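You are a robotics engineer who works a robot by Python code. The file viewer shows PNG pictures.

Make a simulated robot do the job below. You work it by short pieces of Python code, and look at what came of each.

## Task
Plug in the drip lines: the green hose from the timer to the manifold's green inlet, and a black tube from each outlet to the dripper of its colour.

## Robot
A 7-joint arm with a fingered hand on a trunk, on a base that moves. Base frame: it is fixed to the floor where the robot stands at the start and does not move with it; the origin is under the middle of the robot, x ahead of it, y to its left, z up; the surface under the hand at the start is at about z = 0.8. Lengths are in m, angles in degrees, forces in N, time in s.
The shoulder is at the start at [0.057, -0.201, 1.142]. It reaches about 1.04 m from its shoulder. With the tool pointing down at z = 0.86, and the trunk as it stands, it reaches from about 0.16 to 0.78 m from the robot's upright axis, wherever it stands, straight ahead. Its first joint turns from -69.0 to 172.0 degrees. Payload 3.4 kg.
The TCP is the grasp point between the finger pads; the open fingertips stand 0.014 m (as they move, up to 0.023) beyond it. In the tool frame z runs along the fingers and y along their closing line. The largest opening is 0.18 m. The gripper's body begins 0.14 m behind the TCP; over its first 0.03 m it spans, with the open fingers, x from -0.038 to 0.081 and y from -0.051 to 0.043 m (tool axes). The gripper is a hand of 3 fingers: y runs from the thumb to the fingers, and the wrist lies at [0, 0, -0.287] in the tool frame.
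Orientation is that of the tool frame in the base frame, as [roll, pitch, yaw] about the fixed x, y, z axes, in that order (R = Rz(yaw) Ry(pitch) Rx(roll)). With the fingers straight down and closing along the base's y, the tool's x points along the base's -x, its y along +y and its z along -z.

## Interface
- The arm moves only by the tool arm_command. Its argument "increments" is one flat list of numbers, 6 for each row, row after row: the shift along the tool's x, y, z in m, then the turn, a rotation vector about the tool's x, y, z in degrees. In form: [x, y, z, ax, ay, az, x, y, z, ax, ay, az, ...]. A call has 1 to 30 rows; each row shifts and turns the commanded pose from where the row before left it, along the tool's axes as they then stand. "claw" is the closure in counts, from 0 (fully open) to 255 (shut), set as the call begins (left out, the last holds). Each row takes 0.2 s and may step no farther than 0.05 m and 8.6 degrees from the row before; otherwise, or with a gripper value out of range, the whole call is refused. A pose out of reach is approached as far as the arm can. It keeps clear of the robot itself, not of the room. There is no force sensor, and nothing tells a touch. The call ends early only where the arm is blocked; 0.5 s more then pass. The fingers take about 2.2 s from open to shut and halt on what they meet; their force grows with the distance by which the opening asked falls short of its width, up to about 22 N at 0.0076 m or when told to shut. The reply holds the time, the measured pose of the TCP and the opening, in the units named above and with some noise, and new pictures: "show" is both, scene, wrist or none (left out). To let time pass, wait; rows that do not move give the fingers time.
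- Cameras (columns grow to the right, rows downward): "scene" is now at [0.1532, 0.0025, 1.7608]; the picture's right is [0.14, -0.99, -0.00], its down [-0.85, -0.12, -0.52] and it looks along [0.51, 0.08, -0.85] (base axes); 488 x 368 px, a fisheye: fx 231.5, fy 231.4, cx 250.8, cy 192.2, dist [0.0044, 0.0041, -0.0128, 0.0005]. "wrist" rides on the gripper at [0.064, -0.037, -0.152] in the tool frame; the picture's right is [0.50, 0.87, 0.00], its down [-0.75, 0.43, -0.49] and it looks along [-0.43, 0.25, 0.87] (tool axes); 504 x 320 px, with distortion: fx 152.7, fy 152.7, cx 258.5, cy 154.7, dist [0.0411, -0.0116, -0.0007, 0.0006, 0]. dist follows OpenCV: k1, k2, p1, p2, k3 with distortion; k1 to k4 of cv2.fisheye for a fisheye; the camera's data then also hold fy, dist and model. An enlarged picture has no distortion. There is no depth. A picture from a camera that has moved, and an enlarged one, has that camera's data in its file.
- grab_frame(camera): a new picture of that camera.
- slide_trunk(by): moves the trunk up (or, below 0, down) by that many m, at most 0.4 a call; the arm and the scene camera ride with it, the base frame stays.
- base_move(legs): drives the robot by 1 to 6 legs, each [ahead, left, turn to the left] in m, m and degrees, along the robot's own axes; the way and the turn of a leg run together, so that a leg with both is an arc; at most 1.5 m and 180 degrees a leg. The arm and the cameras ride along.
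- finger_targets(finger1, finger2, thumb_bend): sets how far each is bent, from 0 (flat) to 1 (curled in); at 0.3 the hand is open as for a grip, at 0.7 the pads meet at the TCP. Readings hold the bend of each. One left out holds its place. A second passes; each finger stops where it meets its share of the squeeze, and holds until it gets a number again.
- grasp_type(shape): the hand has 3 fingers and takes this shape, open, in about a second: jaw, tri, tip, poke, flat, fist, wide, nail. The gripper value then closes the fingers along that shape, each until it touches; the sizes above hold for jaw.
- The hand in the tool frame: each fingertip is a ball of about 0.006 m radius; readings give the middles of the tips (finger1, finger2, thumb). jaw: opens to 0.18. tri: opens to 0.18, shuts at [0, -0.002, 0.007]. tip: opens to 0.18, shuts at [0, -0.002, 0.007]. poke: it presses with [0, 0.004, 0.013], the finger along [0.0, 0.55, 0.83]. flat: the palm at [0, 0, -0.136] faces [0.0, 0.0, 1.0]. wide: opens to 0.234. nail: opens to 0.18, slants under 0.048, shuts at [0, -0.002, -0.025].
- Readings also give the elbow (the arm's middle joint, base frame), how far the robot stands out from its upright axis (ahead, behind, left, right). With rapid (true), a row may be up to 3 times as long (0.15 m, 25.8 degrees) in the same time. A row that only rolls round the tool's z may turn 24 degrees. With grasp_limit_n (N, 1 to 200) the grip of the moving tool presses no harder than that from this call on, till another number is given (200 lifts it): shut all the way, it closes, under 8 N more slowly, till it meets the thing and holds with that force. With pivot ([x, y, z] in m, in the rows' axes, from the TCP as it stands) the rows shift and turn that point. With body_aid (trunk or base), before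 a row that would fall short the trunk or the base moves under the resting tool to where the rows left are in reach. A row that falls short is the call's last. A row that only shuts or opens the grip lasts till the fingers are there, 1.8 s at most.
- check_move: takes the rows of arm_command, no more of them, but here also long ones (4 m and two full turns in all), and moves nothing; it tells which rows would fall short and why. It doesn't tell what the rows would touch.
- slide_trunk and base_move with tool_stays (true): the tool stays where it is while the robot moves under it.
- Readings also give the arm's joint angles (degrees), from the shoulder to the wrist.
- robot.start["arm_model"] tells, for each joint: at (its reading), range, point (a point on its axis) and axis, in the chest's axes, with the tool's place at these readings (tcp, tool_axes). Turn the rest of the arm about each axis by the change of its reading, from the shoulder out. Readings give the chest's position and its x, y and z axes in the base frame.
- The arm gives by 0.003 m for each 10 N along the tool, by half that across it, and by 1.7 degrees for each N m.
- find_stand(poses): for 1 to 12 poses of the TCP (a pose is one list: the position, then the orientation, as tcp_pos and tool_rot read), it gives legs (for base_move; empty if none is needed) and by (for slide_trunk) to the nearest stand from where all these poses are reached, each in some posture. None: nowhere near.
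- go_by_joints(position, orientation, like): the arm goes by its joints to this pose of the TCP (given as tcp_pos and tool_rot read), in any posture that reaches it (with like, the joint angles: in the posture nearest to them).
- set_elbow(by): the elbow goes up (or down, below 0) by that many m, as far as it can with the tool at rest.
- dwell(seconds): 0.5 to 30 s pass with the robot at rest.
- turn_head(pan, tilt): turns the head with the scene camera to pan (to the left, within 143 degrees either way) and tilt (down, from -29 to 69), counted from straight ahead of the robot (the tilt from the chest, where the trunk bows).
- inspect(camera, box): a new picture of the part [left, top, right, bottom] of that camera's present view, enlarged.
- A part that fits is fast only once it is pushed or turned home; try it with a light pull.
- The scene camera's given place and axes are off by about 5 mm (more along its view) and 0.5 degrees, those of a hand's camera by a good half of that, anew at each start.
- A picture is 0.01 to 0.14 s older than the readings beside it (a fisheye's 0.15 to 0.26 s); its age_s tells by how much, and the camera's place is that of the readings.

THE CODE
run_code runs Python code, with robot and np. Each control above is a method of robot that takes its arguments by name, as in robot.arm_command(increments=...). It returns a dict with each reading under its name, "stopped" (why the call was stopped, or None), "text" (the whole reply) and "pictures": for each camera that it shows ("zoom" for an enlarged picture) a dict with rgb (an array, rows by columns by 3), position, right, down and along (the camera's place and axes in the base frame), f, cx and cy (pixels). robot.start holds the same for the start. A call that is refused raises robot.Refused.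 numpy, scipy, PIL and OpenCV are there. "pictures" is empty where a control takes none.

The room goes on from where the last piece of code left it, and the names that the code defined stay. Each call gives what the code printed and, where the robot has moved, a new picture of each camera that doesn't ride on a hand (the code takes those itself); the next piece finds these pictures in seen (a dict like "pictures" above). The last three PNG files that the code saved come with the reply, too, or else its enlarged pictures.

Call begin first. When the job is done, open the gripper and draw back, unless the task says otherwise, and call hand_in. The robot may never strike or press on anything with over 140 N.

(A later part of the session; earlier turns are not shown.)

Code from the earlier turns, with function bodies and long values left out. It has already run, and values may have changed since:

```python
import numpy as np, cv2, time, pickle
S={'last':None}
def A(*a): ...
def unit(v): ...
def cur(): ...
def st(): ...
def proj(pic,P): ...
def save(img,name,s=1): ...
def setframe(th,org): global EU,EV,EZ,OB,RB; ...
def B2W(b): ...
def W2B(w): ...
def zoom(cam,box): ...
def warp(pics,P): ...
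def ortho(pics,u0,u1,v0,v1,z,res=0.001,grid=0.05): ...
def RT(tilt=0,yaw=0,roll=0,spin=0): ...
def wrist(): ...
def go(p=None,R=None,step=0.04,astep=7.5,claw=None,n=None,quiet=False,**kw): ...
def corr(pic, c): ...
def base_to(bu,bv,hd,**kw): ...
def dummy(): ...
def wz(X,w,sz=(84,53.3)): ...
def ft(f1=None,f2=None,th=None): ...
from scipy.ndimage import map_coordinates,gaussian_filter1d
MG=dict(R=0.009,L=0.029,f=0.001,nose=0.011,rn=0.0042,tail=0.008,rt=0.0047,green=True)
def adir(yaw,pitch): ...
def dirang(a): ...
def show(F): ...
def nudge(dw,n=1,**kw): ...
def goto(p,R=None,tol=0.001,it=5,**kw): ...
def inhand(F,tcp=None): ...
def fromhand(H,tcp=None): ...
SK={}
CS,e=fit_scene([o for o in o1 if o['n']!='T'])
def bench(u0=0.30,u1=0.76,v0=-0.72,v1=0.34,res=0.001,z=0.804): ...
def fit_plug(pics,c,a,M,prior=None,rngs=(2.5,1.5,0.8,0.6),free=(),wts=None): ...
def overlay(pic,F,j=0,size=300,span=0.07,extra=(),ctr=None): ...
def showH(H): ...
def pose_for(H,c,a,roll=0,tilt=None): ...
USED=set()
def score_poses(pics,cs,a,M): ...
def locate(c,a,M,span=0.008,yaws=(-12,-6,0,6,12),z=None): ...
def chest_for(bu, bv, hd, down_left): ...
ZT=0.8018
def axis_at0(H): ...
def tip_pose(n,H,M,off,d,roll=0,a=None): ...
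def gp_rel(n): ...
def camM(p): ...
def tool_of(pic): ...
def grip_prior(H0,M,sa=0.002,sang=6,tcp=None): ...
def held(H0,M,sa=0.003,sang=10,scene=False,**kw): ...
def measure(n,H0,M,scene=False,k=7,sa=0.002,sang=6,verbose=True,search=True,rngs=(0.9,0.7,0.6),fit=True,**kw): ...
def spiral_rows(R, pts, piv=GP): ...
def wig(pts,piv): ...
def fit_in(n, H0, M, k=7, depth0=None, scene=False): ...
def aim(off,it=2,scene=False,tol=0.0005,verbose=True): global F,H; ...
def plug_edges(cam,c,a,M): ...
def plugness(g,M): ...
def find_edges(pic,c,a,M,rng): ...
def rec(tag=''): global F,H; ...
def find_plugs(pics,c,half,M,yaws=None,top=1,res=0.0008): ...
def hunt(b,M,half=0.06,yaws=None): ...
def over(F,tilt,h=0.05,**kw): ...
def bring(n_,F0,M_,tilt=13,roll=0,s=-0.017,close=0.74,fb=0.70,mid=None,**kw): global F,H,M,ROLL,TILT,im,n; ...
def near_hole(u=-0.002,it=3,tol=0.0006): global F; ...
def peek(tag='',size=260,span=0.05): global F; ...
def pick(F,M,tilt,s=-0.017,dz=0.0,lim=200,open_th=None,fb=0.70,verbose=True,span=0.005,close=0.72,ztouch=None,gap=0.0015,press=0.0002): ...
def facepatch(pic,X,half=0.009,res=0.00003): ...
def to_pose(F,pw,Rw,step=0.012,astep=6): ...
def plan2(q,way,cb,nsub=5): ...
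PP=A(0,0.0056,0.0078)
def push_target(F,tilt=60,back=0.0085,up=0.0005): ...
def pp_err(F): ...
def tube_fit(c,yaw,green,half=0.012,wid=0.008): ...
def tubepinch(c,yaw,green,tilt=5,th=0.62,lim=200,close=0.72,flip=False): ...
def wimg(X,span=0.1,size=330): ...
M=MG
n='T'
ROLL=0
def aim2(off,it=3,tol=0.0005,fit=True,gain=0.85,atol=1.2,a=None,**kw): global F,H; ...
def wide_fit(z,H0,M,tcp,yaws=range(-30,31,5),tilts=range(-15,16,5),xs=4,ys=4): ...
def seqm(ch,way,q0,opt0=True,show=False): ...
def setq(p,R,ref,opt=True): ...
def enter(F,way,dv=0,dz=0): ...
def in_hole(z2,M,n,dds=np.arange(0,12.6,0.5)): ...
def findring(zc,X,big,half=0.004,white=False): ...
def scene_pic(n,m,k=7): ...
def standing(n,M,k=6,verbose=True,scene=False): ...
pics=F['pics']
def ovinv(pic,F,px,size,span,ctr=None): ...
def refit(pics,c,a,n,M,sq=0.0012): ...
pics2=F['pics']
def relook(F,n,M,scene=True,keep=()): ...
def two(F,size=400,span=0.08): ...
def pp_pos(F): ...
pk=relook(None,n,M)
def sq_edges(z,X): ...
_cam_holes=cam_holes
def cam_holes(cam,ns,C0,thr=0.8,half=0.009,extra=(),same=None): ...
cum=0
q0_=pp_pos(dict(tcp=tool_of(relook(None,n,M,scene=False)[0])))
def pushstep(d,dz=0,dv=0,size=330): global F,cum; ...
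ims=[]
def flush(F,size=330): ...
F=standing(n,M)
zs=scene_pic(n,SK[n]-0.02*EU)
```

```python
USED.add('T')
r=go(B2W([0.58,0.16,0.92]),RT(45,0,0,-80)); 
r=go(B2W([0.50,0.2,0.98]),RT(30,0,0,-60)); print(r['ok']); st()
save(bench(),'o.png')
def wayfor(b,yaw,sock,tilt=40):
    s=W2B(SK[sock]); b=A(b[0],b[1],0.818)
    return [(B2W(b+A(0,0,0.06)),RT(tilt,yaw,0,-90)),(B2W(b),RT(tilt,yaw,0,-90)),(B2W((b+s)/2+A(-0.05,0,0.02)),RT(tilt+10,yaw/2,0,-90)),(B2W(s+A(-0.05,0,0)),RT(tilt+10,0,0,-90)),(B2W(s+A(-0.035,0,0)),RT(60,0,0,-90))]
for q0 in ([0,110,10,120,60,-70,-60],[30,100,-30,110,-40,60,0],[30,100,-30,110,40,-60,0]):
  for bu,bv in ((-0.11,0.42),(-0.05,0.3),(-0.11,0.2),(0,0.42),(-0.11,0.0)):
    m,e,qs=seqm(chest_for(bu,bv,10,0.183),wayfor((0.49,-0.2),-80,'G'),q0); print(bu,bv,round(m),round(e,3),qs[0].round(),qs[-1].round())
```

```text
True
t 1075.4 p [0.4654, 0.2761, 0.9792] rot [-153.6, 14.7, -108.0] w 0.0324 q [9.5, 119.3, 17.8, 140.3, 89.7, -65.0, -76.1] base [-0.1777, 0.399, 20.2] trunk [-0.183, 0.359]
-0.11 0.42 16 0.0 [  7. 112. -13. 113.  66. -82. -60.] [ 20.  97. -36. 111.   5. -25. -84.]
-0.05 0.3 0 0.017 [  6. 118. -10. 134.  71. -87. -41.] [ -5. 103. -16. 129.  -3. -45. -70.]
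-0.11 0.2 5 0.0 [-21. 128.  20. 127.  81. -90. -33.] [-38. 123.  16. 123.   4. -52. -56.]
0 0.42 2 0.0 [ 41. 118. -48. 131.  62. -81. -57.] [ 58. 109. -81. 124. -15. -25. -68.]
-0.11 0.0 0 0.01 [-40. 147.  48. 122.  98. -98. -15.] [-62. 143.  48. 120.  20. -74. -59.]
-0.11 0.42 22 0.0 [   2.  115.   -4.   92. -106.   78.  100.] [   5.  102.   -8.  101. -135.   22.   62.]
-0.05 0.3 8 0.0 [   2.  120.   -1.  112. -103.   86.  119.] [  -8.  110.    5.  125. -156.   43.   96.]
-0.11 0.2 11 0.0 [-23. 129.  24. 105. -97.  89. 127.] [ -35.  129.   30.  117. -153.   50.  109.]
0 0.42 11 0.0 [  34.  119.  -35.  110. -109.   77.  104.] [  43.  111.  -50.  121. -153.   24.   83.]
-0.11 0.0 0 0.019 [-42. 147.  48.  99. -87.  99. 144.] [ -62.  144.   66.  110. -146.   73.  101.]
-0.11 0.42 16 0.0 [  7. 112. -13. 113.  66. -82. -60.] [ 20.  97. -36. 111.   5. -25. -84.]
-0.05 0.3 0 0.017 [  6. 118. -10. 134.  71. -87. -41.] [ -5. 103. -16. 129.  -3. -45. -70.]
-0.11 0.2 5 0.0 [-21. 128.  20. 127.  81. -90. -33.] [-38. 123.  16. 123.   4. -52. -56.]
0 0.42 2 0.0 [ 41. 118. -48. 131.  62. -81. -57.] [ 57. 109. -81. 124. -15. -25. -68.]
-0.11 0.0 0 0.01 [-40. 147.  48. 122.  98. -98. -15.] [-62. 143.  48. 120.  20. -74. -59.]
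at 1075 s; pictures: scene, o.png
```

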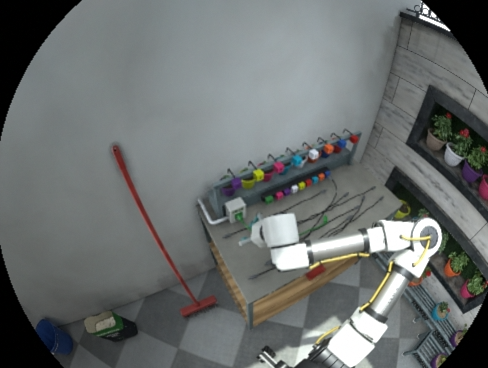

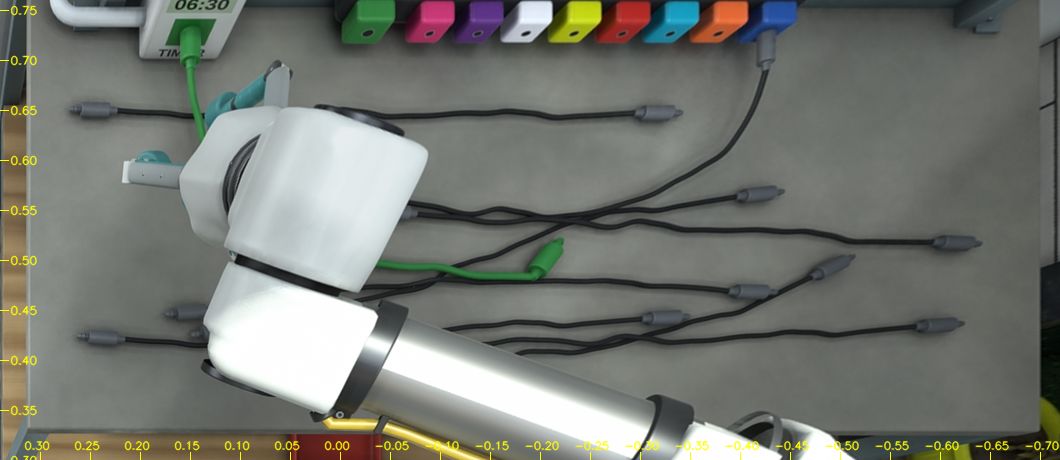

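```python
M=MG; n='G'; TILT=40; S['hole']=None
ft(0.65,0.65,0.58)
print(setq(B2W([0.46,-0.15,0.93]),RT(TILT,-40,0,-90),[7,112,-13,113,56,-70,-65]))
F0=hunt((0.50,-0.205),MG,0.05); ims=[cv2.resize(F0['img'],(330,330))]
def tail_pose(c,yaw,M,tilt,back=0.0058,h=0.0):
    R=RT(tilt,yaw,0,-90); X=c-(M['L']+back)*adir(yaw,0); X[2]=ZT+(0.0083 if M['green'] else 0.0072)+h; return X-R@PP,R
p,R=tail_pose(F0['c'],dirang(F0['a'])[0],M,TILT,h=0.022); r=goto(p,R,step=0.03,tol=0.003,it=1); st()
F=locate(F0['c'],F0['a'],M,span=0.005); show(F); ims.append(overlay(F['pic'],F,size=330,span=0.09))
save(np.hstack(ims),'o.png')
```

```text
setq [ 69. 118. -62. 132.  60. -68. -99.] e 0.000 m 12 zmin 0.93 umax 0.52 0.36
t 1079.9 p [0.4771, -0.0786, 0.9299] rot [-140.0, 0.3, -121.0] w 0.0324 q [67.3, 118.6, -60.1, 133.1, 59.7, -67.2, -98.3] base [-0.1776, 0.399, 20.2] trunk [-0.183, 0.359]
True
hunt [ 0.508 -0.213  0.811] -36 1.78
t 1081.3 p [0.5045, -0.1155, 0.843] rot [-140.1, -0.3, -117.3] w 0.0324 q [66.3, 115.7, -74.6, 125.1, 48.2, -52.9, -98.4] base [-0.1776, 0.3989, 20.2] trunk [-0.183, 0.359]
c [ 0.5063 -0.2117  0.8114] ang [-35.79  -1.06] n [58] rms 0.81 sd [0.19 0.05 0.27 0.24 0.47] []
at 1081 s; pictures: scene, o.png
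```

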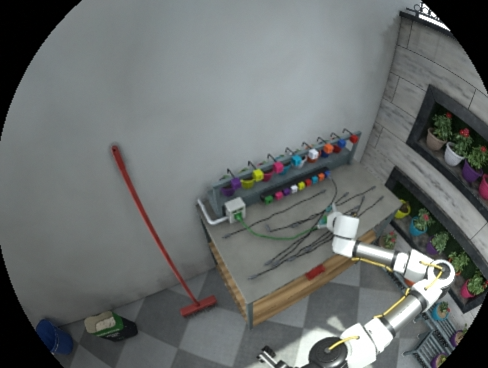

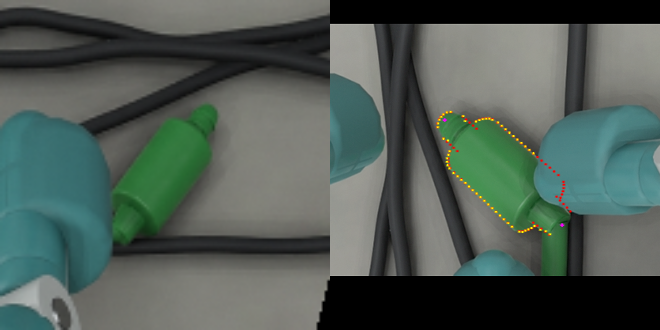

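```python
ft(0.66,0.66,0.60)
c=F['c'].copy(); yw=dirang(F['a'])[0]
def tail_pose(c,yaw,M,tilt,back=0.0058,h=0.0,dy=0):
    R=RT(tilt,yaw+dy,0,-90); X=c-(M['L']+back)*adir(yaw,0); X[2]=ZT+(0.0083 if M['green'] else 0.0072)+h; return X-R@PP,R
p,R=tail_pose(c,yw,M,TILT,back=0.005,h=0.009,dy=-10); to_pose(dict(tcp=tool_of(F['pic'])),p,R)
F=locate(c,adir(yw,0),M,span=0.003); show(F); c=F['c'].copy(); yw=dirang(F['a'])[0]
p,R=tail_pose(c,yw,M,TILT,back=0.005,dy=-10); pt,Rt=tool_of(F['pic']); d=p-pt; d[2]=p[2]-(pt[2]+cur()[0][2])/2; print(RB.T@d*1000)
nudge(d*A(1,1,0)); nudge(d*A(0,0,1),2); print('z err',(cur()[0][2]-p[2])*1000,S['last']['fingertips'])
ims=[wimg(c-0.02*adir(yw,0),0.08)]
ft(0.71,0.71,None); print(S['last']['fingertips']); ims.append(wimg(c-0.02*adir(yw,0),0.08))
save(np.hstack(ims),'o.png')
```

```text
c [ 0.5069 -0.2109  0.8119] ang [-35.81   0.19] n [52] rms 0.85 sd [0.19 0.06 0.24 0.26 0.73] []
[ -1.2206   0.2351 -10.0031]
z err 0.7252427294274222 [[0.0128, 0.0086, 0.0066], [-0.0127, 0.0037, 0.0063], [-0.0006, -0.0292, 0.0064]]
[[0.003, -0.0002, 0.0054], [-0.0072, 0.002, 0.0064], [-0.0006, -0.0292, 0.0064]]
at 1086 s; pictures: scene, o.png
```

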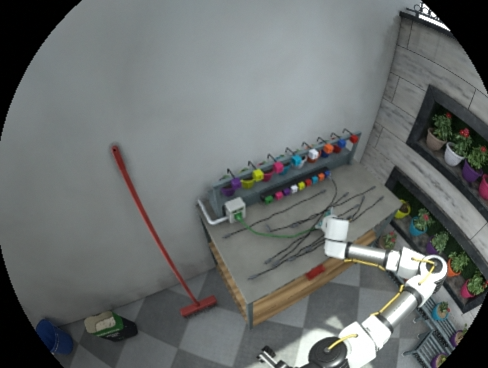

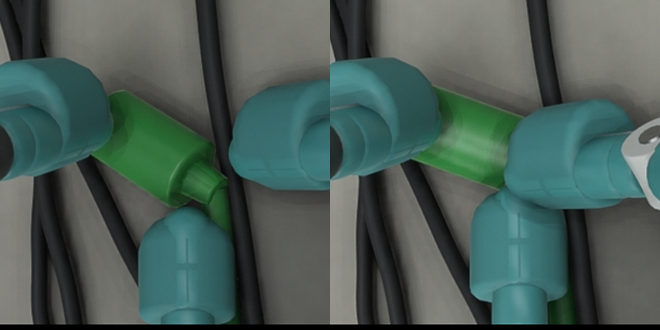

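```python
ft(0.66,0.66,0.58); nudge(0.06*EZ,3)
r=go(B2W([0.47,-0.17,0.92]),RT(25,-40,0,-45)); 
TILT=15
print(setq(B2W([0.48,-0.18,0.92]),RT(TILT,-40,0,0),[20,110,-20,110,90,-60,-30]))
F0=hunt((0.50,-0.205),MG,0.05); ims=[cv2.resize(F0['img'],(330,330))]
r=over(F0,TILT,h=0.04); print(r['ok']); st()
F0=hunt(W2B(F0['c']-0.014*F0['a'])[:2],MG,0.04); ims+=[cv2.resize(F0['img'],(330,330))]
save(np.hstack(ims),'o.png')
```

```text
setq [ 40. 111. -28. 103.  96. -78. -34.] e 0.000 m 36 zmin 0.92 umax 0.48 0.42
t 1092.0 p [0.5013, -0.1043, 0.9196] rot [-179.9, 14.8, 149.1] w 0.0313 q [40.9, 111.3, -28.4, 103.8, 95.8, -78.6, -34.1] base [-0.1776, 0.399, 20.2] trunk [-0.183, 0.359]
True
hunt [ 0.509 -0.21   0.811] -28 1.78
True
t 1092.9 p [0.5212, -0.1109, 0.8588] rot [-180.0, 15.1, 160.9] w 0.0313 q [41.8, 108.2, -36.1, 101.9, 93.7, -69.9, -47.1] base [-0.1775, 0.3989, 20.2] trunk [-0.183, 0.359]
hunt [ 0.51  -0.209  0.811] -28 1.78
at 1093 s; pictures: scene, o.png
```

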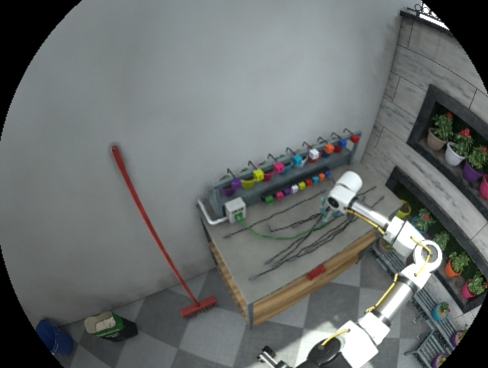

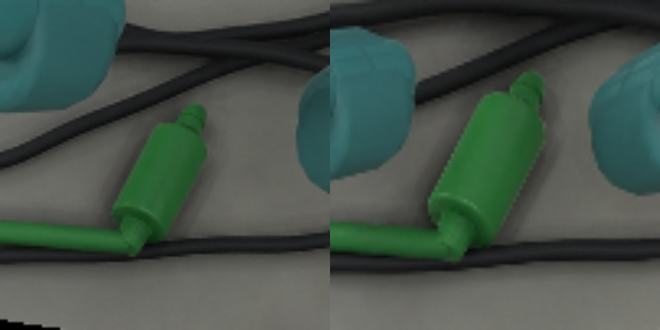

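```python
Fp=pick(F0,MG,TILT,s=-0.0168,close=0.72)
ims=[overlay(S['Fpick']['pic'],S['Fpick'],size=300)]
if Fp is not None:
    showH(Fp['H']); t=np.radians(TILT); a_=A(-np.cos(t),0,np.sin(t)); H=(A(0,-0.0106,S['z0'])+0.0172*a_,a_)
    c,a=fromhand(H); p,R=pose_for(H,c+0.02*EZ,adir(dirang(a)[0],7)); go(p,R,step=0.01)
    F=held(H,M,ys=2); H=F['H']; showH(H); print(F['n'],F['sc'],S['last']['fingertips']); ims.append(overlay(F['pics'][0],F,size=300,span=0.06))
    p,R=pose_for(H,B2W([0.60,-0.10,0.838]),adir(-25,10)); r=go(p,R,step=0.02); print(r['ok'])
    aa=adir(-2,10); p,R=tip_pose(n,H,M,A(-0.024,0,-0.002),np.zeros(3),roll=ROLL,a=aa); r=go(p,R,step=0.02,astep=8.5); print(r['ok'],S['last']['time'],S['last']['fingertips'])
    F=measure(n,H,M,xs=2,ys=1.5,yaws=(-9,-6,-3,0,3,6),tilts=(-6,-3,0,3,6)); H=F['H']
    ims.append(overlay(F['pics'][0],F,size=300,span=0.06,extra=[SK[n]],ctr=F['c']-0.004*F['a']))
save(np.hstack(ims),'o.png'); st()
```

```text
pick err mm: s -0.8 y 0.1 z 0.6 [48]
[[0.0057, 0.0028, 0.0087], [-0.0061, 0.0022, 0.0081], [-0.0001, -0.0223, 0.0107]] 1098.5 z0 9.1 cam 5.2
H [-15.8 -13.    9.9] yaw 0.5 tilt 16.8
H [-17.3  -9.7  13.8] yaw 2.2 tilt 16.4
[28] 1.3735693158308664 [[0.0057, 0.0028, 0.0087], [-0.0058, 0.0021, 0.0076], [0.0001, -0.0239, 0.0093]]
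True
True 1103.4 [[0.0049, 0.0023, 0.0079], [-0.0058, 0.0021, 0.0076], [0.0001, -0.0239, 0.0093]]
holes 4 True shift [ 1.1 -0.8 -2. ] tip-hole [-24.    4.7  -1.8] ang [-2.   9.9] n [29] rms 0.84 sc 1.15 H [-17.4 -10.   14. ] yaw 2.2 tilt 16.3
t 1103.4 p [0.6348, 0.1076, 0.8455] rot [179.4, 26.3, -175.6] w 0.012 q [50.7, 72.8, -25.3, 106.2, 64.2, -85.9, -52.3] base [-0.1776, 0.399, 20.2] trunk [-0.183, 0.359]
at 1103 s; pictures: scene, o.png
```

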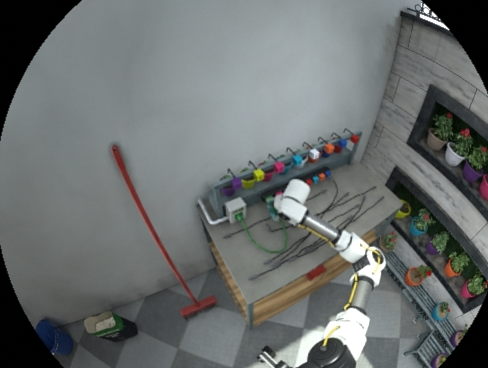

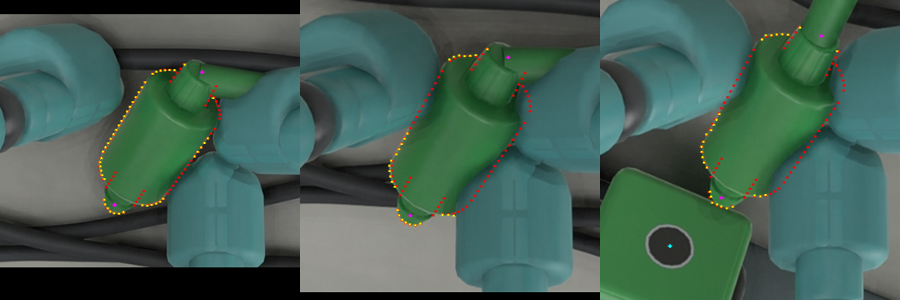

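```python
S['sz']=0.003
F2=measure(n,H,M,search=False); print((axis_at0(F2['H'])*1000).round(1),F2['sd'].round(2))
F3=measure(n,H,M,search=False,scene=True); print((axis_at0(F3['H'])*1000).round(1),F3['sd'].round(2))
S['sz']=0.0003
save(np.hstack([overlay(F3['pics'][0],F3,0,size=400,span=0.06,extra=[SK[n]]),overlay(F3['pics'][1],F,None,size=400,span=0.09,extra=[SK[n]])]),'o.png')
```

```text
holes 4 True shift [ 1.1 -0.8 -2. ] tip-hole [-25.3   4.8  -1.1] ang [-1.5  8.5] n [29] rms 0.82 sc 0.00 H [-16.7 -10.1  12.6] yaw 2.6 tilt 17.7
[  0.  -10.9   7.3] [0.44 0.06 0.31 0.28 0.56]
holes 4 True shift [ 1.1 -0.8 -2. ] tip-hole [-24.1   4.8  -1.8] ang [-1.9  9.5] n [29, 10] rms 0.86 sc 0.00 H [-17.3 -10.   14. ] yaw 2.3 tilt 16.7
[  0.  -10.7   8.8] [0.19 0.06 0.16 0.22 0.38]
at 1103 s; pictures: o.png
```

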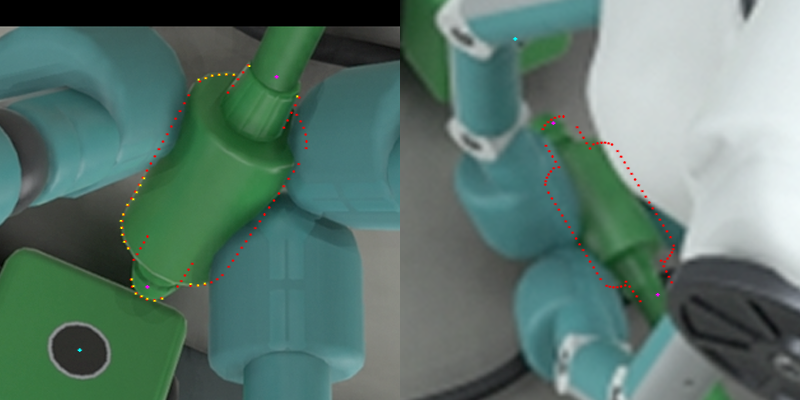

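```python
F=F3; H=F['H']; aa=adir(0,7)
aim2([-0.009,0,0.0],it=1,fit=False,a=aa)
aim2([-0.0025,0,0.0],it=3,fit=False,a=aa)
F2=measure(n,H,M,search=False,rngs=(0.7,0.6)); b_=overlay(F2['pics'][0],F2,size=450,span=0.05,extra=[SK[n]],ctr=F['c']-0.004*F['a'])
save(b_,'o.png'); st(); print(S['last']['fingertips'],[(q['n'],round(q['sc'],2)) for q in F['ow']])
```

```text
holes 4 True shift [-0.5 -0.4 -1.3] tip-hole [-8.7  0.   0.3] ang [0.3 7.2] n [0] rms 0.00 sc 0.00 H [-17.3 -10.   14. ] yaw 2.3 tilt 16.7
holes 5 True shift [-1.  -0.7 -0.6] tip-hole [-2.2  0.1  0.2] ang [0.3 7.3] n [0] rms 0.00 sc 0.00 H [-17.3 -10.   14. ] yaw 2.3 tilt 16.7
holes 5 True shift [-1.  -0.7 -0.6] tip-hole [-2.3  0.2  0.3] ang [0.8 7.2] n [29] rms 0.87 sc 0.00 H [-17.2 -10.   13.8] yaw 2.8 tilt 16.8
t 1105.1 p [0.6592, 0.1053, 0.8474] rot [179.6, 24.0, -173.3] w 0.012 q [58.0, 67.7, -27.9, 98.5, 63.7, -90.4, -59.4] base [-0.1776, 0.399, 20.2] trunk [-0.183, 0.359]
[[0.0049, 0.0023, 0.0079], [-0.0048, 0.0022, 0.0077], [0.0001, -0.0239, 0.0093]] [('G', np.float64(-0.72)), ('Mpink', np.float64(-0.56)), ('Mpurple', 0.93), ('Mwhite', 0.92), ('Myellow', 0.94)]
at 1105 s; pictures: scene, o.png
```

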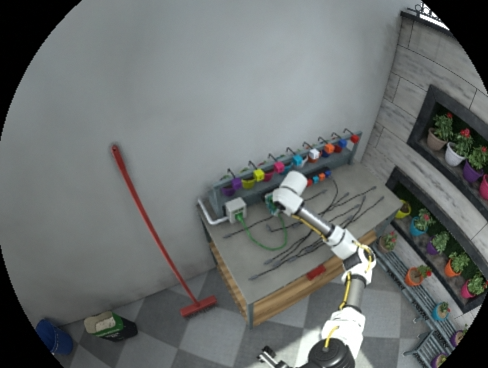

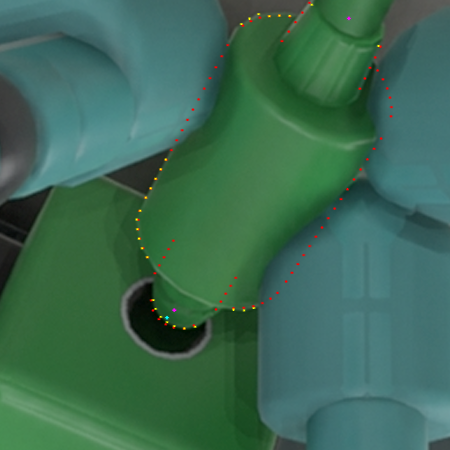

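```python
F=F2; H=F['H']
pg,Rg=enter(F,[(-0.0005,0.3,4),(0.001,0,0.5),(0.004,0,0),(0.007,0,0)])
print(S['last']['time'],S['last']['fingertips'])
def depth_look(F,H,size=400):
    pk=relook(None,n,M,scene=False); tcp=tool_of(pk[0]); c,a=fromhand(H,tcp); rig=RB.T@(c+M['nose']*a-SK[n])
    best=(-9,); Mx=dict(M,skip=(2,3)); dd=np.arange(0,12.6,0.5)/1000
    for yw in (-4,-2,0,2,4):
        for pt in (-3,0,3,6):
            aa=adir(yw,pt); C=SK[n]+(dd[:,None]-M['nose'])*aa; sc=score_poses(pk,C,aa,M)-0.006*((yw/3)**2+(pt/3)**2); j=int(np.argmax(sc))
            if sc[j]>best[0]: best=(sc[j],C[j],aa)
    def pr(c,a):
        q=c-a*((c-SK[n])@EU)/(a@EU)-SK[n]; y,p=dirang(a); return [q@EV/0.0006,q[2]/0.0003,y/4,p/3]
    G=fit_plug(pk,best[1],best[2],Mx,rngs=(1.0,0.7,0.6),prior=pr); G['tcp']=tcp; G['tip']=RB.T@(G['c']+M['nose']*G['a']-SK[n]); G['rig']=rig; G['H']=inhand(G,tcp)
    print('rigid tip',(rig*1000).round(1),'fit tip',(G['tip']*1000).round(1),np.round(dirang(G['a']),1),G['n'],'rms %.2f sc %.2f'%(G['rms'],best[0]),'in hand',(axis_at0(G['H'])*1000).round(1))
    G['img']=overlay(pk[0],G,size=size,span=0.06,extra=[SK[n]],ctr=SK[n]-0.016*EU); return G
G=depth_look(F,H); print('lag',(RB.T@(pg-G['tcp'][0])*1000).round(1)); save(G['img'],'o.png')
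```

```text
1106.4 [[0.0059, 0.0029, 0.0057], [-0.0068, 0.0038, 0.0069], [0.0006, -0.0223, 0.0107]]
rigid tip [ 5.7 -0.5  0.4] fit tip [ 0.5 -0.9  0.2] [-3.9 -3.6] [18] rms 0.96 sc 0.94 in hand [ 0.  -9.6  7.3]
lag [ 1.3  0.4 -0.6]
at 1106 s; pictures: scene, o.png
```

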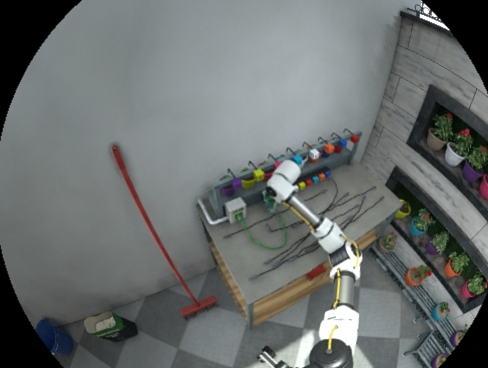

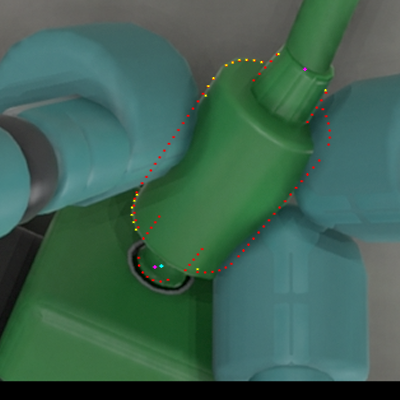

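```python
pk=relook(None,n,M,scene=True); z=pk[0]
def gam(im,g=0.6): return (255*(im/255.)**g).astype(np.uint8)
gs=np.arange(-0.012,0.012,0.00004)
fp_=warp([z],SK[n]-gs[None,:,None]*EV-gs[:,None,None]*EZ); fp_=gam(fp_); cv2.circle(fp_,(300,300),2,(0,255,255),-1)
d=unit(SK[n]-z['position']); print('ray',(RB.T@d).round(2))
save(np.hstack([fp_,gam(overlay(pk[1],G,None,size=600,span=0.08),0.9)]),'o.png')
```

```text
ray [ 0.7   0.12 -0.71]
at 1106 s; pictures: o.png
```

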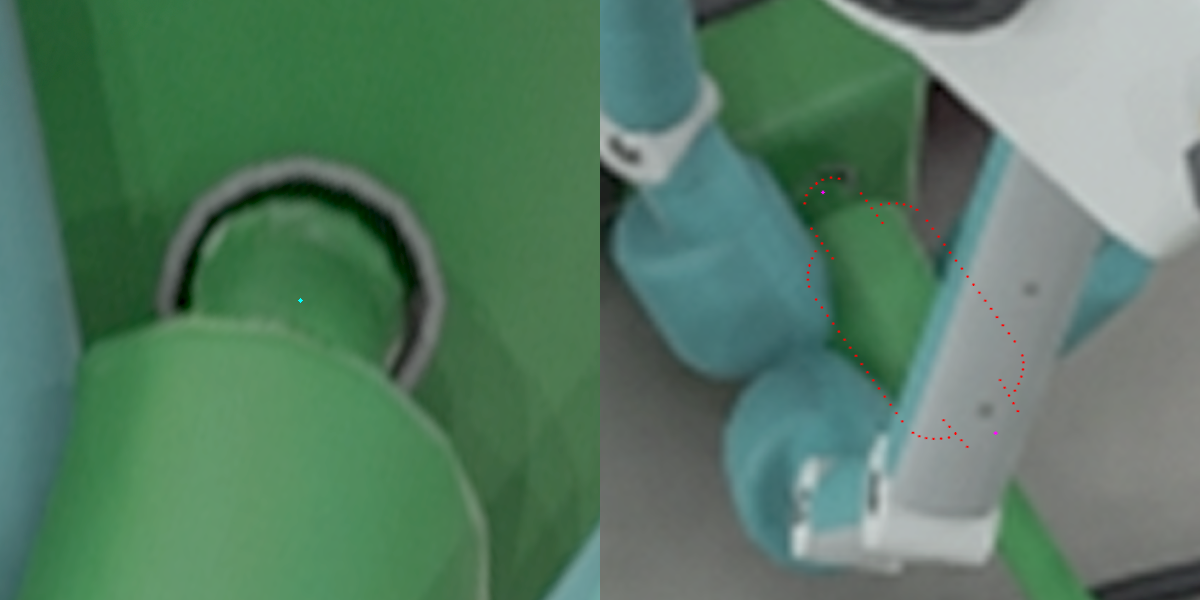

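```python
def facedepth(z,M,size=300):
    gs=np.arange(-0.014,0.014,0.028/size); im=gam(warp([z],SK[n]-gs[None,:,None]*EV-gs[:,None,None]*EZ)); cv2.circle(im,(size//2,size//2),2,(0,255,255),-1)
    for dd in (2,4,6,8,12):
        X=SK[n]+(dd/1000-M['nose']-0.0004)*EU+(M['R']-0.0003)*EZ; o=z['position']; Q=o+(X-o)*((SK[n]-o)@EU)/((X-o)@EU)-SK[n]
        pt=(int(size/2-Q@EV/0.028*size),int(size/2-Q[2]/0.028*size)); cv2.circle(im,pt,2,(255,0,0),-1); cv2.putText(im,str(dd),(pt[0]+5,pt[1]+4),0,0.4,(255,0,0),1,cv2.LINE_AA)
    return im
ims=[facedepth(z,M)]
t0=tool_of(z)[0]; nudge(0.0045*EU,1); z=relook(None,n,M,scene=False)[0]; print((RB.T@(tool_of(z)[0]-t0)*1000).round(1),S['last']['fingertips']); ims.append(facedepth(z,M))
nudge(-0.001*EU); ft(0.67,0.67,0.58); z=relook(None,n,M,scene=False)[0]; ims.append(facedepth(z,M)); print(S['last']['fingertips'])
ims.append(wimg(SK[n]-0.015*EU,0.08,300))
save(np.hstack(ims),'o.png')
```

```text
[ 3.2 -0.6  0.1] [[0.0076, 0.0048, 0.0092], [-0.0024, 0.0033, 0.008], [0.0002, -0.0227, 0.0103]]
[[0.0107, 0.0051, 0.0084], [-0.0079, 0.0055, 0.0077], [0.0009, -0.0407, 0.0092]]
at 1109 s; pictures: scene, o.png
```

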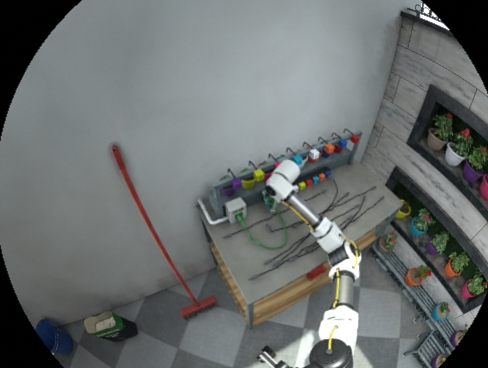

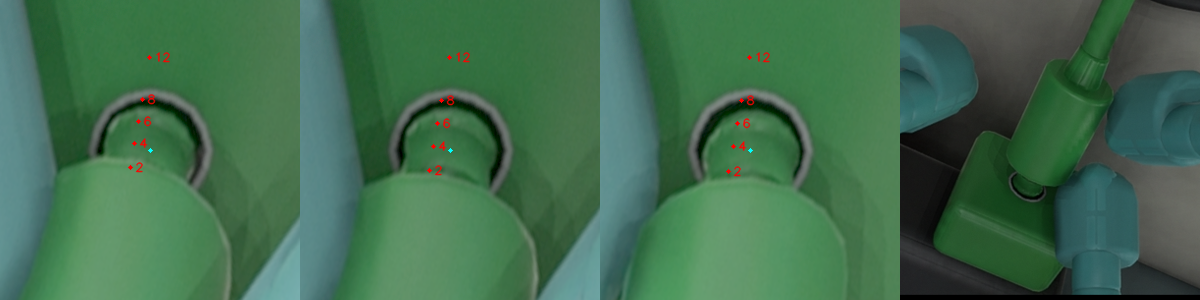

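```python
v=W2B(SK[n])[1]
nudge(-0.012*EU+0.025*EZ,2)
r=go(B2W([0.62,v,0.90]),RT(38,0,0,-45)); print(r['ok'])
r=go(B2W([0.625,v,0.868]),RT(60,0,0,-90)); print(r['ok']); st()
ft(0.65,0.65,0.58)
def search_in(pics,n,M,dds=(0,1,2,3,4,5,6,7,8,10,12),yaws=range(-15,16,3),pitches=range(-3,22,3),w=0.002):
    best=(-99,); G=np.array([(dd,v,z) for dd in dds for v in (-0.75,0,0.75) for z in (-0.8,0)])/1000
    for yw in yaws:
        for pt in pitches:
            a=adir(yw,pt); C=SK[n]+(G[:,:1]-M['nose'])*a+G[:,1:2]*EV+G[:,2:]*EZ
            sc=score_poses(pics,C,a,M)-w*((yw/3)**2+(pt/4)**2); j=int(np.argmax(sc))
            if sc[j]>best[0]: best=(sc[j],C[j],a)
    return best
pk=relook(None,n,M); b=search_in(pk,n,M,dds=(1,2,3,4)); print(b[0],dirang(b[2])); F=refit(pk,b[1],b[2],n,M,sq=0.0006); print(pp_err(F)*1000)
save(two(F,450),'o.png')
```

```text
True
True
t 1114.1 p [0.6189, 0.0861, 0.8653] rot [-120.0, 0.0, -80.9] w 0.0288 q [49.2, 105.0, -65.5, 119.5, 4.1, -25.6, -82.3] base [-0.1777, 0.3989, 20.2] trunk [-0.183, 0.359]
2.079220151886344 (np.float64(3.0), np.float64(9.0))
refit [56, 50] rms 0.93 front [-8.6 -0.1 -1.3] rear [-36.1  -1.5  -6.1] [2.9 9.8]
[-33.0305   3.8769  27.2649]
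at 1115 s; pictures: scene, o.png
```

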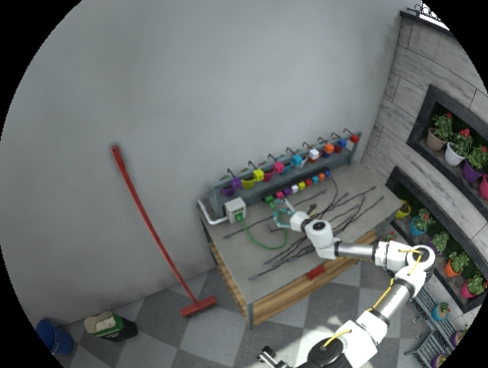

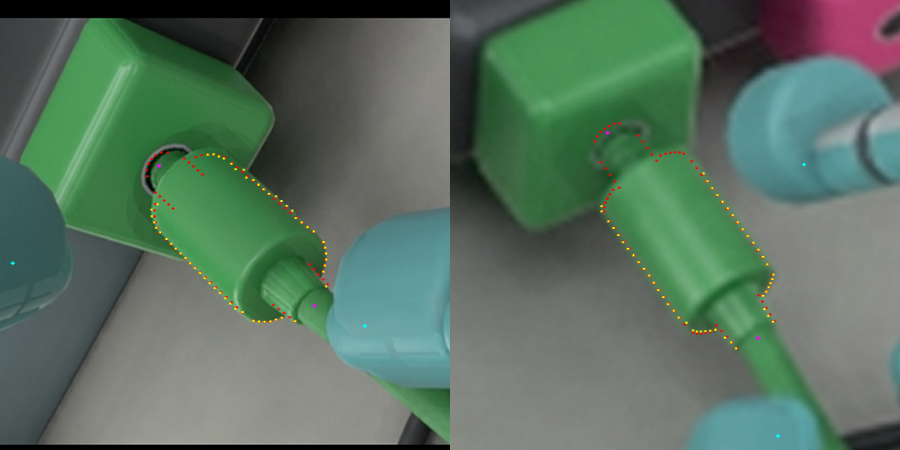

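```python
src='''
def tcp_now():
    z=relook(None,n,M,scene=False)[0]; return dict(tcp=tool_of(z),pic=z)
def pinch_tail(F,back=0.0072,tilt=60,close=0.695):
    p,R=push_target(F,tilt=tilt,back=back+0.004,up=0); to_pose(F,p+0.008*EZ,R); p,R=push_target(F,tilt=tilt,back=back,up=0)
    X=p+R@PP
    for i in range(4):
        T=tcp_now(); e=X-(T['tcp'][0]+T['tcp'][1]@PP); eb=RB.T@e
        if abs(eb[0])<0.0011 and abs(eb[1])<0.0008 and abs(eb[2])<0.0008: break
        nudge(e*(1 if i==0 else 0.8),2 if i==0 else 1)
    print('pinch err',(eb*1000).round(1),i); ft(close,close,None); print(S['last']['fingertips'][:2])
def level_push(step=0.003,maxlag=0.0085,dz=0.0003,home=-0.0335):
    T=tcp_now(); q=pp_pos(T); q0=q.copy(); d0=0.002 if np.hypot(q[1],q[2])>0.002 else 0.0; cum=d0
    if d0 or np.hypot(q[1],q[2]-dz)>0.0008: nudge(RB@A(d0,-q[1],-q[2]+dz),3 if d0 else 1)
    for i in range(9):
        T=tcp_now(); q=pp_pos(T); lag=cum-(q[0]-q0[0]); tp=np.array(S['last']['fingertips'])
        print('  cmd %.1f lag %.1f pp'%(cum*1000,lag*1000),(q*1000).round(1),(tp[:2,:2]*1000).round().ravel())
        if lag>maxlag or (q[0]>home and lag>0.004) or tp[0,0]-tp[1,0]>0.0215+(0.004 if M['green'] else 0): break
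        nudge(RB@A(step,-0.5*q[1]*(abs(q[1])>0.0008),0.5*(dz-q[2])*(abs(q[2]-dz)>0.001)),1); cum+=step
    S['lag']=lag; return T
def let_go(T):
    nudge(-(max(S['lag'],0)+0.003)*EU,2); ft(0.65,0.65,None); nudge(-0.008*EU+0.004*EZ,1)
    pk=relook(None,n,M); Ff=dict(c=SK[n].copy(),a=EU,M=M)
    b=search_in(pk,n,M,dds=(2,4,6,7,8,9,10,11,12,13),yaws=range(-6,7,3),pitches=range(-3,7,3),w=0.006); G=refit(pk,b[1],b[2],n,M,sq=0.0004)
    G['img']=np.hstack([overlay(z,Ff,None,size=300,span=0.07) for z in pk]); return G
'''
open('lib20.py','w').write(src); exec(src)
pinch_tail(F); T=level_push(); im0=flush(dict(pics=[T['pic']]),300)
G=let_go(T); save(np.hstack([im0,G['img']]),'o.png')
```

```text
pinch err [ 0.1 -0.1 -0.3] 2
[[0.0091, 0.0034, 0.0071], [-0.0082, 0.004, 0.0065]]
  cmd 2.0 lag 0.3 pp [-42.4   0.8   0.2] [ 9.  3. -8.  4.]
  cmd 5.0 lag 0.3 pp [-39.4   0.4   0.6] [ 10.   6. -10.   6.]
  cmd 8.0 lag 2.7 pp [-38.8  -0.3   0.5] [ 8.  5. -9.  5.]
  cmd 11.0 lag 2.4 pp [-35.5  -0.   -0.1] [ 9.  6. -9.  6.]
  cmd 14.0 lag 2.5 pp [-32.6  -0.1   0.2] [ 9.  7. -9.  7.]
  cmd 17.0 lag 4.6 pp [-31.7   0.   -0. ] [ 9.  7. -9.  7.]
refit [48, 48] rms 0.98 front [-0.5  0.3  0.4] rear [-28.5  -0.3  -0.8] [1.3 2.6]
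at 1127 s; pictures: scene, o.png
```

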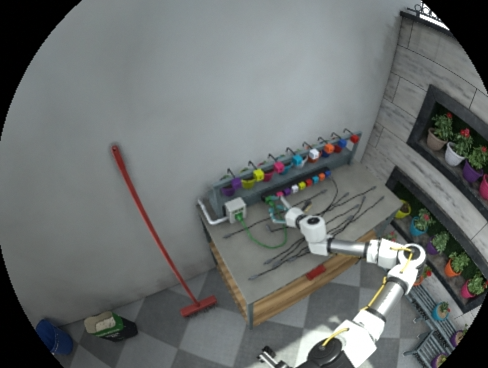

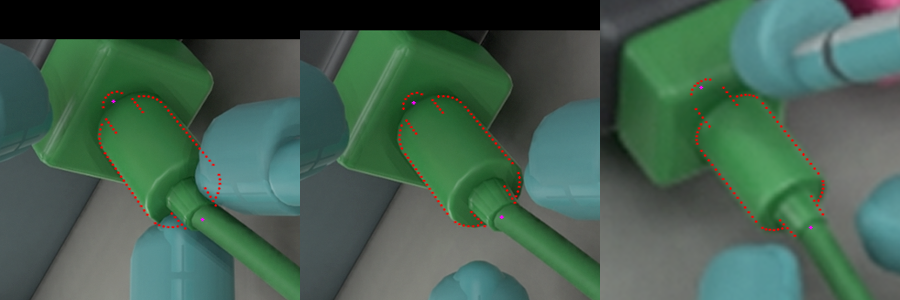

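```python
USED.add('G')
r=go(B2W([0.56,-0.03,0.92]),RT(45,0,0,-70)); 
r=go(B2W([0.48,-0.25,1.0]),RT(15,-30,0,-10)); print(r['ok']); st()
base_to(-0.06,0.05,10); 
r=go(B2W([0.40,-0.66,1.05]),RT(10,-40,0,0)); print(r['ok']); st()
save(bench(),'o.png')
```

```text
True
t 1131.8 p [0.5108, -0.1764, 0.9982] rot [-177.6, 15.2, 168.9] w 0.0329 q [22.0, 127.7, -25.1, 84.8, 122.4, -68.2, -76.4] base [-0.1775, 0.399, 20.2] trunk [-0.183, 0.359]
base [-0.0534  0.0511 11.63  ]
True
t 1138.1 p [0.4958, -0.5894, 1.0511] rot [179.9, 10.1, 148.8] w 0.0329 q [36.5, 135.1, -37.6, 85.0, 126.6, -79.5, -67.6] base [-0.0644, 0.0419, 20.4] trunk [-0.183, 0.359]
at 1138 s; pictures: scene, o.png
```

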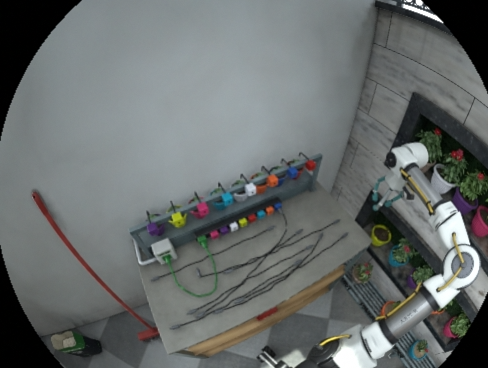

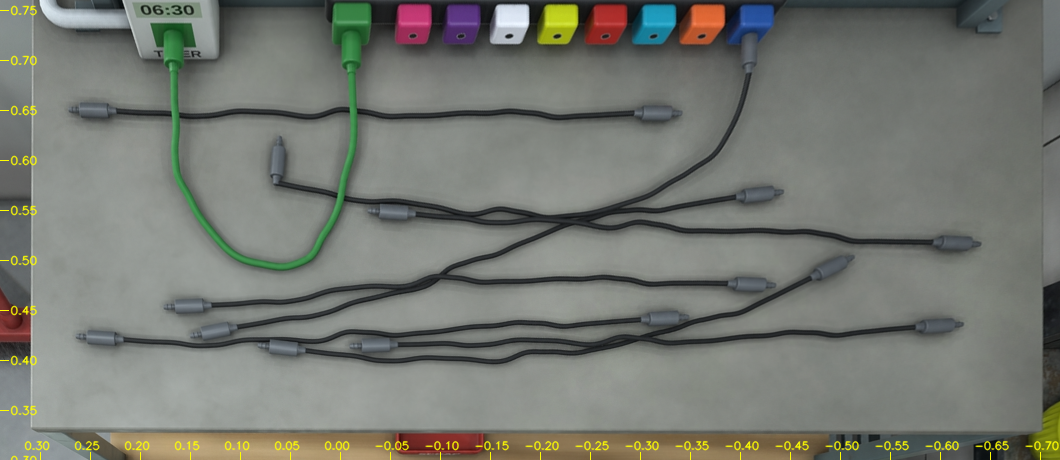

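```python
print(W2B(np.array(S['last']['elbow'])))
r=go(B2W([0.48,-0.4,0.97]),RT(10,-60,0,0)); 
base_to(-0.06,0.25,10)
print(setq(B2W([0.52,-0.16,0.92]),RT(5,-90,0,0),[20,110,-20,110,95,-70,20]))
ft(0.6,0.6,0.55)
def topview(b,half=0.1,res=0.0004,z=0.0025):
    w=wrist(); c=B2W([b[0],b[1],ZT+z]); dist=np.linalg.norm(c-w['position']); zs=[]
    for du in (-0.5,0.5):
        for dv in (-0.5,0.5):
            X=c+half*(du*EU+dv*EV); uv=proj(w,X)
            if 10<uv[0]<494 and 10<uv[1]<310:
                px=min(250,max(84,2.2*half/dist*152.7)); zs.append(wz(X,w,(px,px*0.635)))
    zs=[q for q in zs if q is not None]
    return ortho(zs,b[0]-half,b[0]+half,b[1]-half,b[1]+half,ZT+z,res,0.02)
r=go(B2W([0.52,-0.2,0.90]),RT(5,-90,0,0))
save(topview((0.55,-0.08),0.12,0.0003),'o.png'); st()
```

```text
[ 0.0456 -0.4245  1.3177]
base [-0.0593  0.2554  9.73  ]
setq [  3. 115.  12. 112. 110. -85.  36.] e 0.000 m 30 zmin 0.92 umax 0.52 0.52
t 1146.8 p [0.5394, -0.0802, 0.9217] rot [179.8, 4.9, 98.8] w 0.0329 q [5.4, 115.5, 11.2, 113.3, 110.1, -85.7, 36.3] base [-0.0978, 0.243, 18.6] trunk [-0.183, 0.36]
True
t 1149.4 p [0.5458, -0.1184, 0.8984] rot [-179.9, 5.0, 98.8] w 0.0443 q [8.0, 111.7, 6.2, 111.0, 106.0, -86.1, 32.2] base [-0.0979, 0.2428, 18.6] trunk [-0.183, 0.36]
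at 1149 s; pictures: scene, o.png
```

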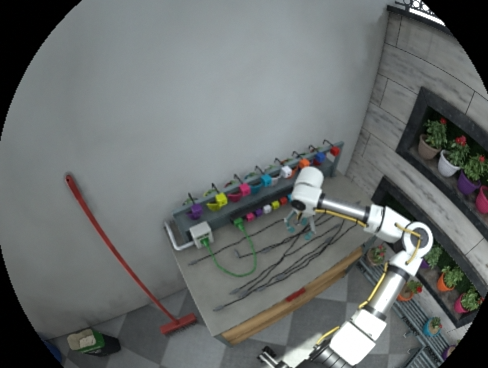

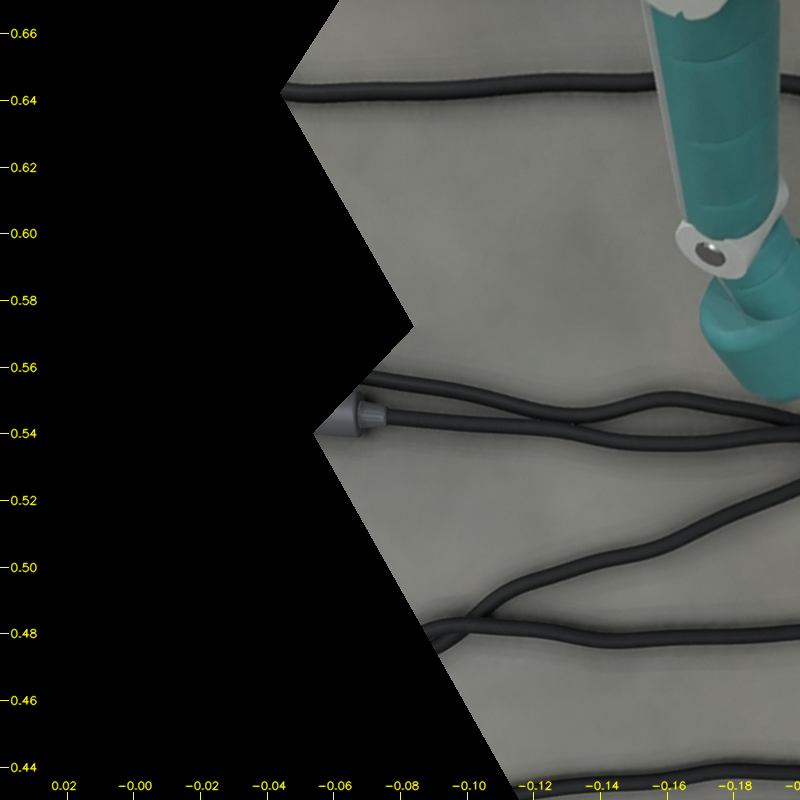

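```python
out=tubepinch(B2W([0.5503,-0.161,0]),-90,False,th=0.665)
ims=[wimg(cur()[0],0.08)]
if out:
    nudge(0.015*EZ,2); ims.append(wimg(cur()[0],0.12)); print(S['last']['fingertips'])
save(np.hstack(ims),'o.png')
```

```text
tube [ 0.552  -0.1608  0.8043] -82 sc 0.46
z 1.0
[[0.0064, 0.0042, 0.0082], [-0.0062, 0.0052, 0.0085], [-0.0005, -0.0073, 0.0066]]
[[0.0057, 0.0065, 0.0084], [-0.0062, 0.0052, 0.0085], [-0.0005, -0.0073, 0.0066]]
at 1156 s; pictures: scene, o.png
```

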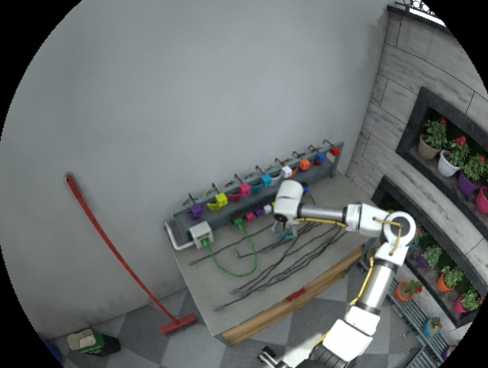

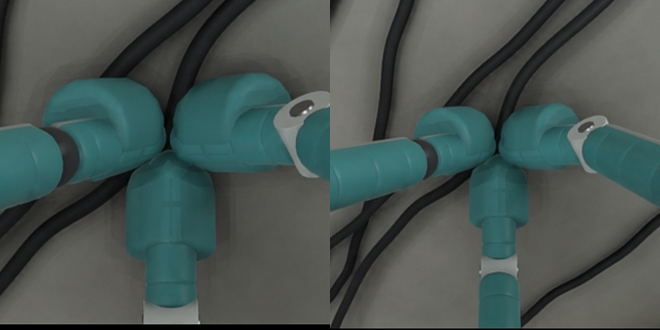

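```python
r=go(B2W([0.545,-0.29,0.845]),RT(5,-95,0,0),step=0.012); print(S['last']['fingertips'])
ims=[wimg(cur()[0],0.12,400)]
def sshot(b,span=0.5,size=500):
    s=corr(robot.grab_frame(camera='scene')['pictures']['scene'],CS); X=B2W(b); uv=proj(s,X); h=span/2/np.linalg.norm(X-s['position'])*231; h=min(h,150)
    x=np.clip(uv[0]-h,0,488-2*h); y=np.clip(uv[1]-h*0.75,0,368-1.5*h); z=zoom('scene',[x,y,x+2*h,y+1.5*h]); return cv2.resize(z['rgb'],(int(size*4/3),size),interpolation=cv2.INTER_CUBIC)
ims.append(sshot([0.55,-0.15,0.82],0.6,400))
save(np.hstack(ims),'o.png')
```

```text
[[0.0057, 0.0065, 0.0084], [-0.0062, 0.0052, 0.0085], [-0.0005, -0.0073, 0.0066]]
at 1159 s; pictures: scene, o.png
```

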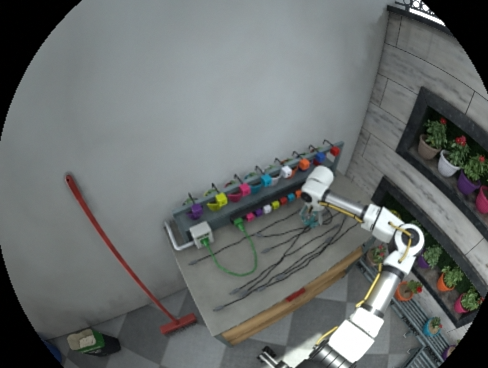

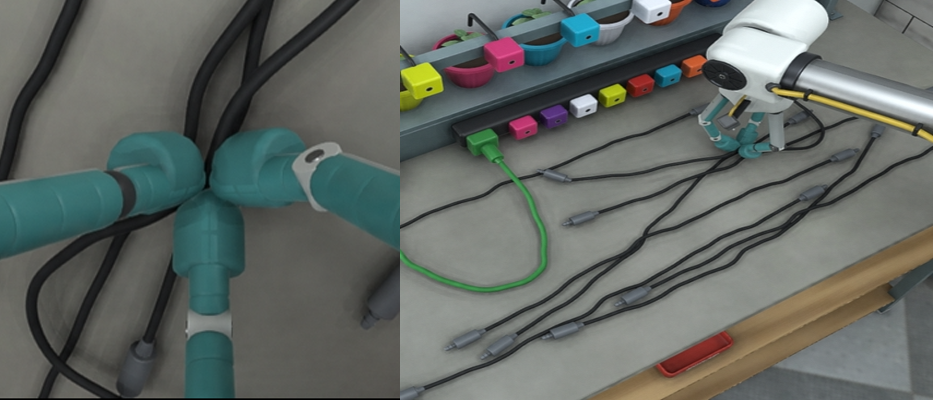

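```python
r=go(B2W([0.497,-0.335,0.84]),RT(5,-112,0,0),step=0.012); ims=[sshot([0.55,-0.2,0.82],0.6,380)]
p,R=cur(); nudge((0.818-p[2])*EZ,3); ft(0.68,0.68,0.64); nudge(0.06*EZ,3)
ims.append(sshot([0.55,-0.2,0.82],0.6,380)); save(np.hstack(ims),'o.png'); st()
```

```text
t 1163.6 p [0.5425, -0.2537, 0.8798] rot [-179.9, 4.8, 76.8] w 0.0117 q [22.3, 108.2, -13.0, 97.6, 103.2, -87.6, 35.5] base [-0.0979, 0.243, 18.6] trunk [-0.183, 0.36]
at 1164 s; pictures: scene, o.png
```

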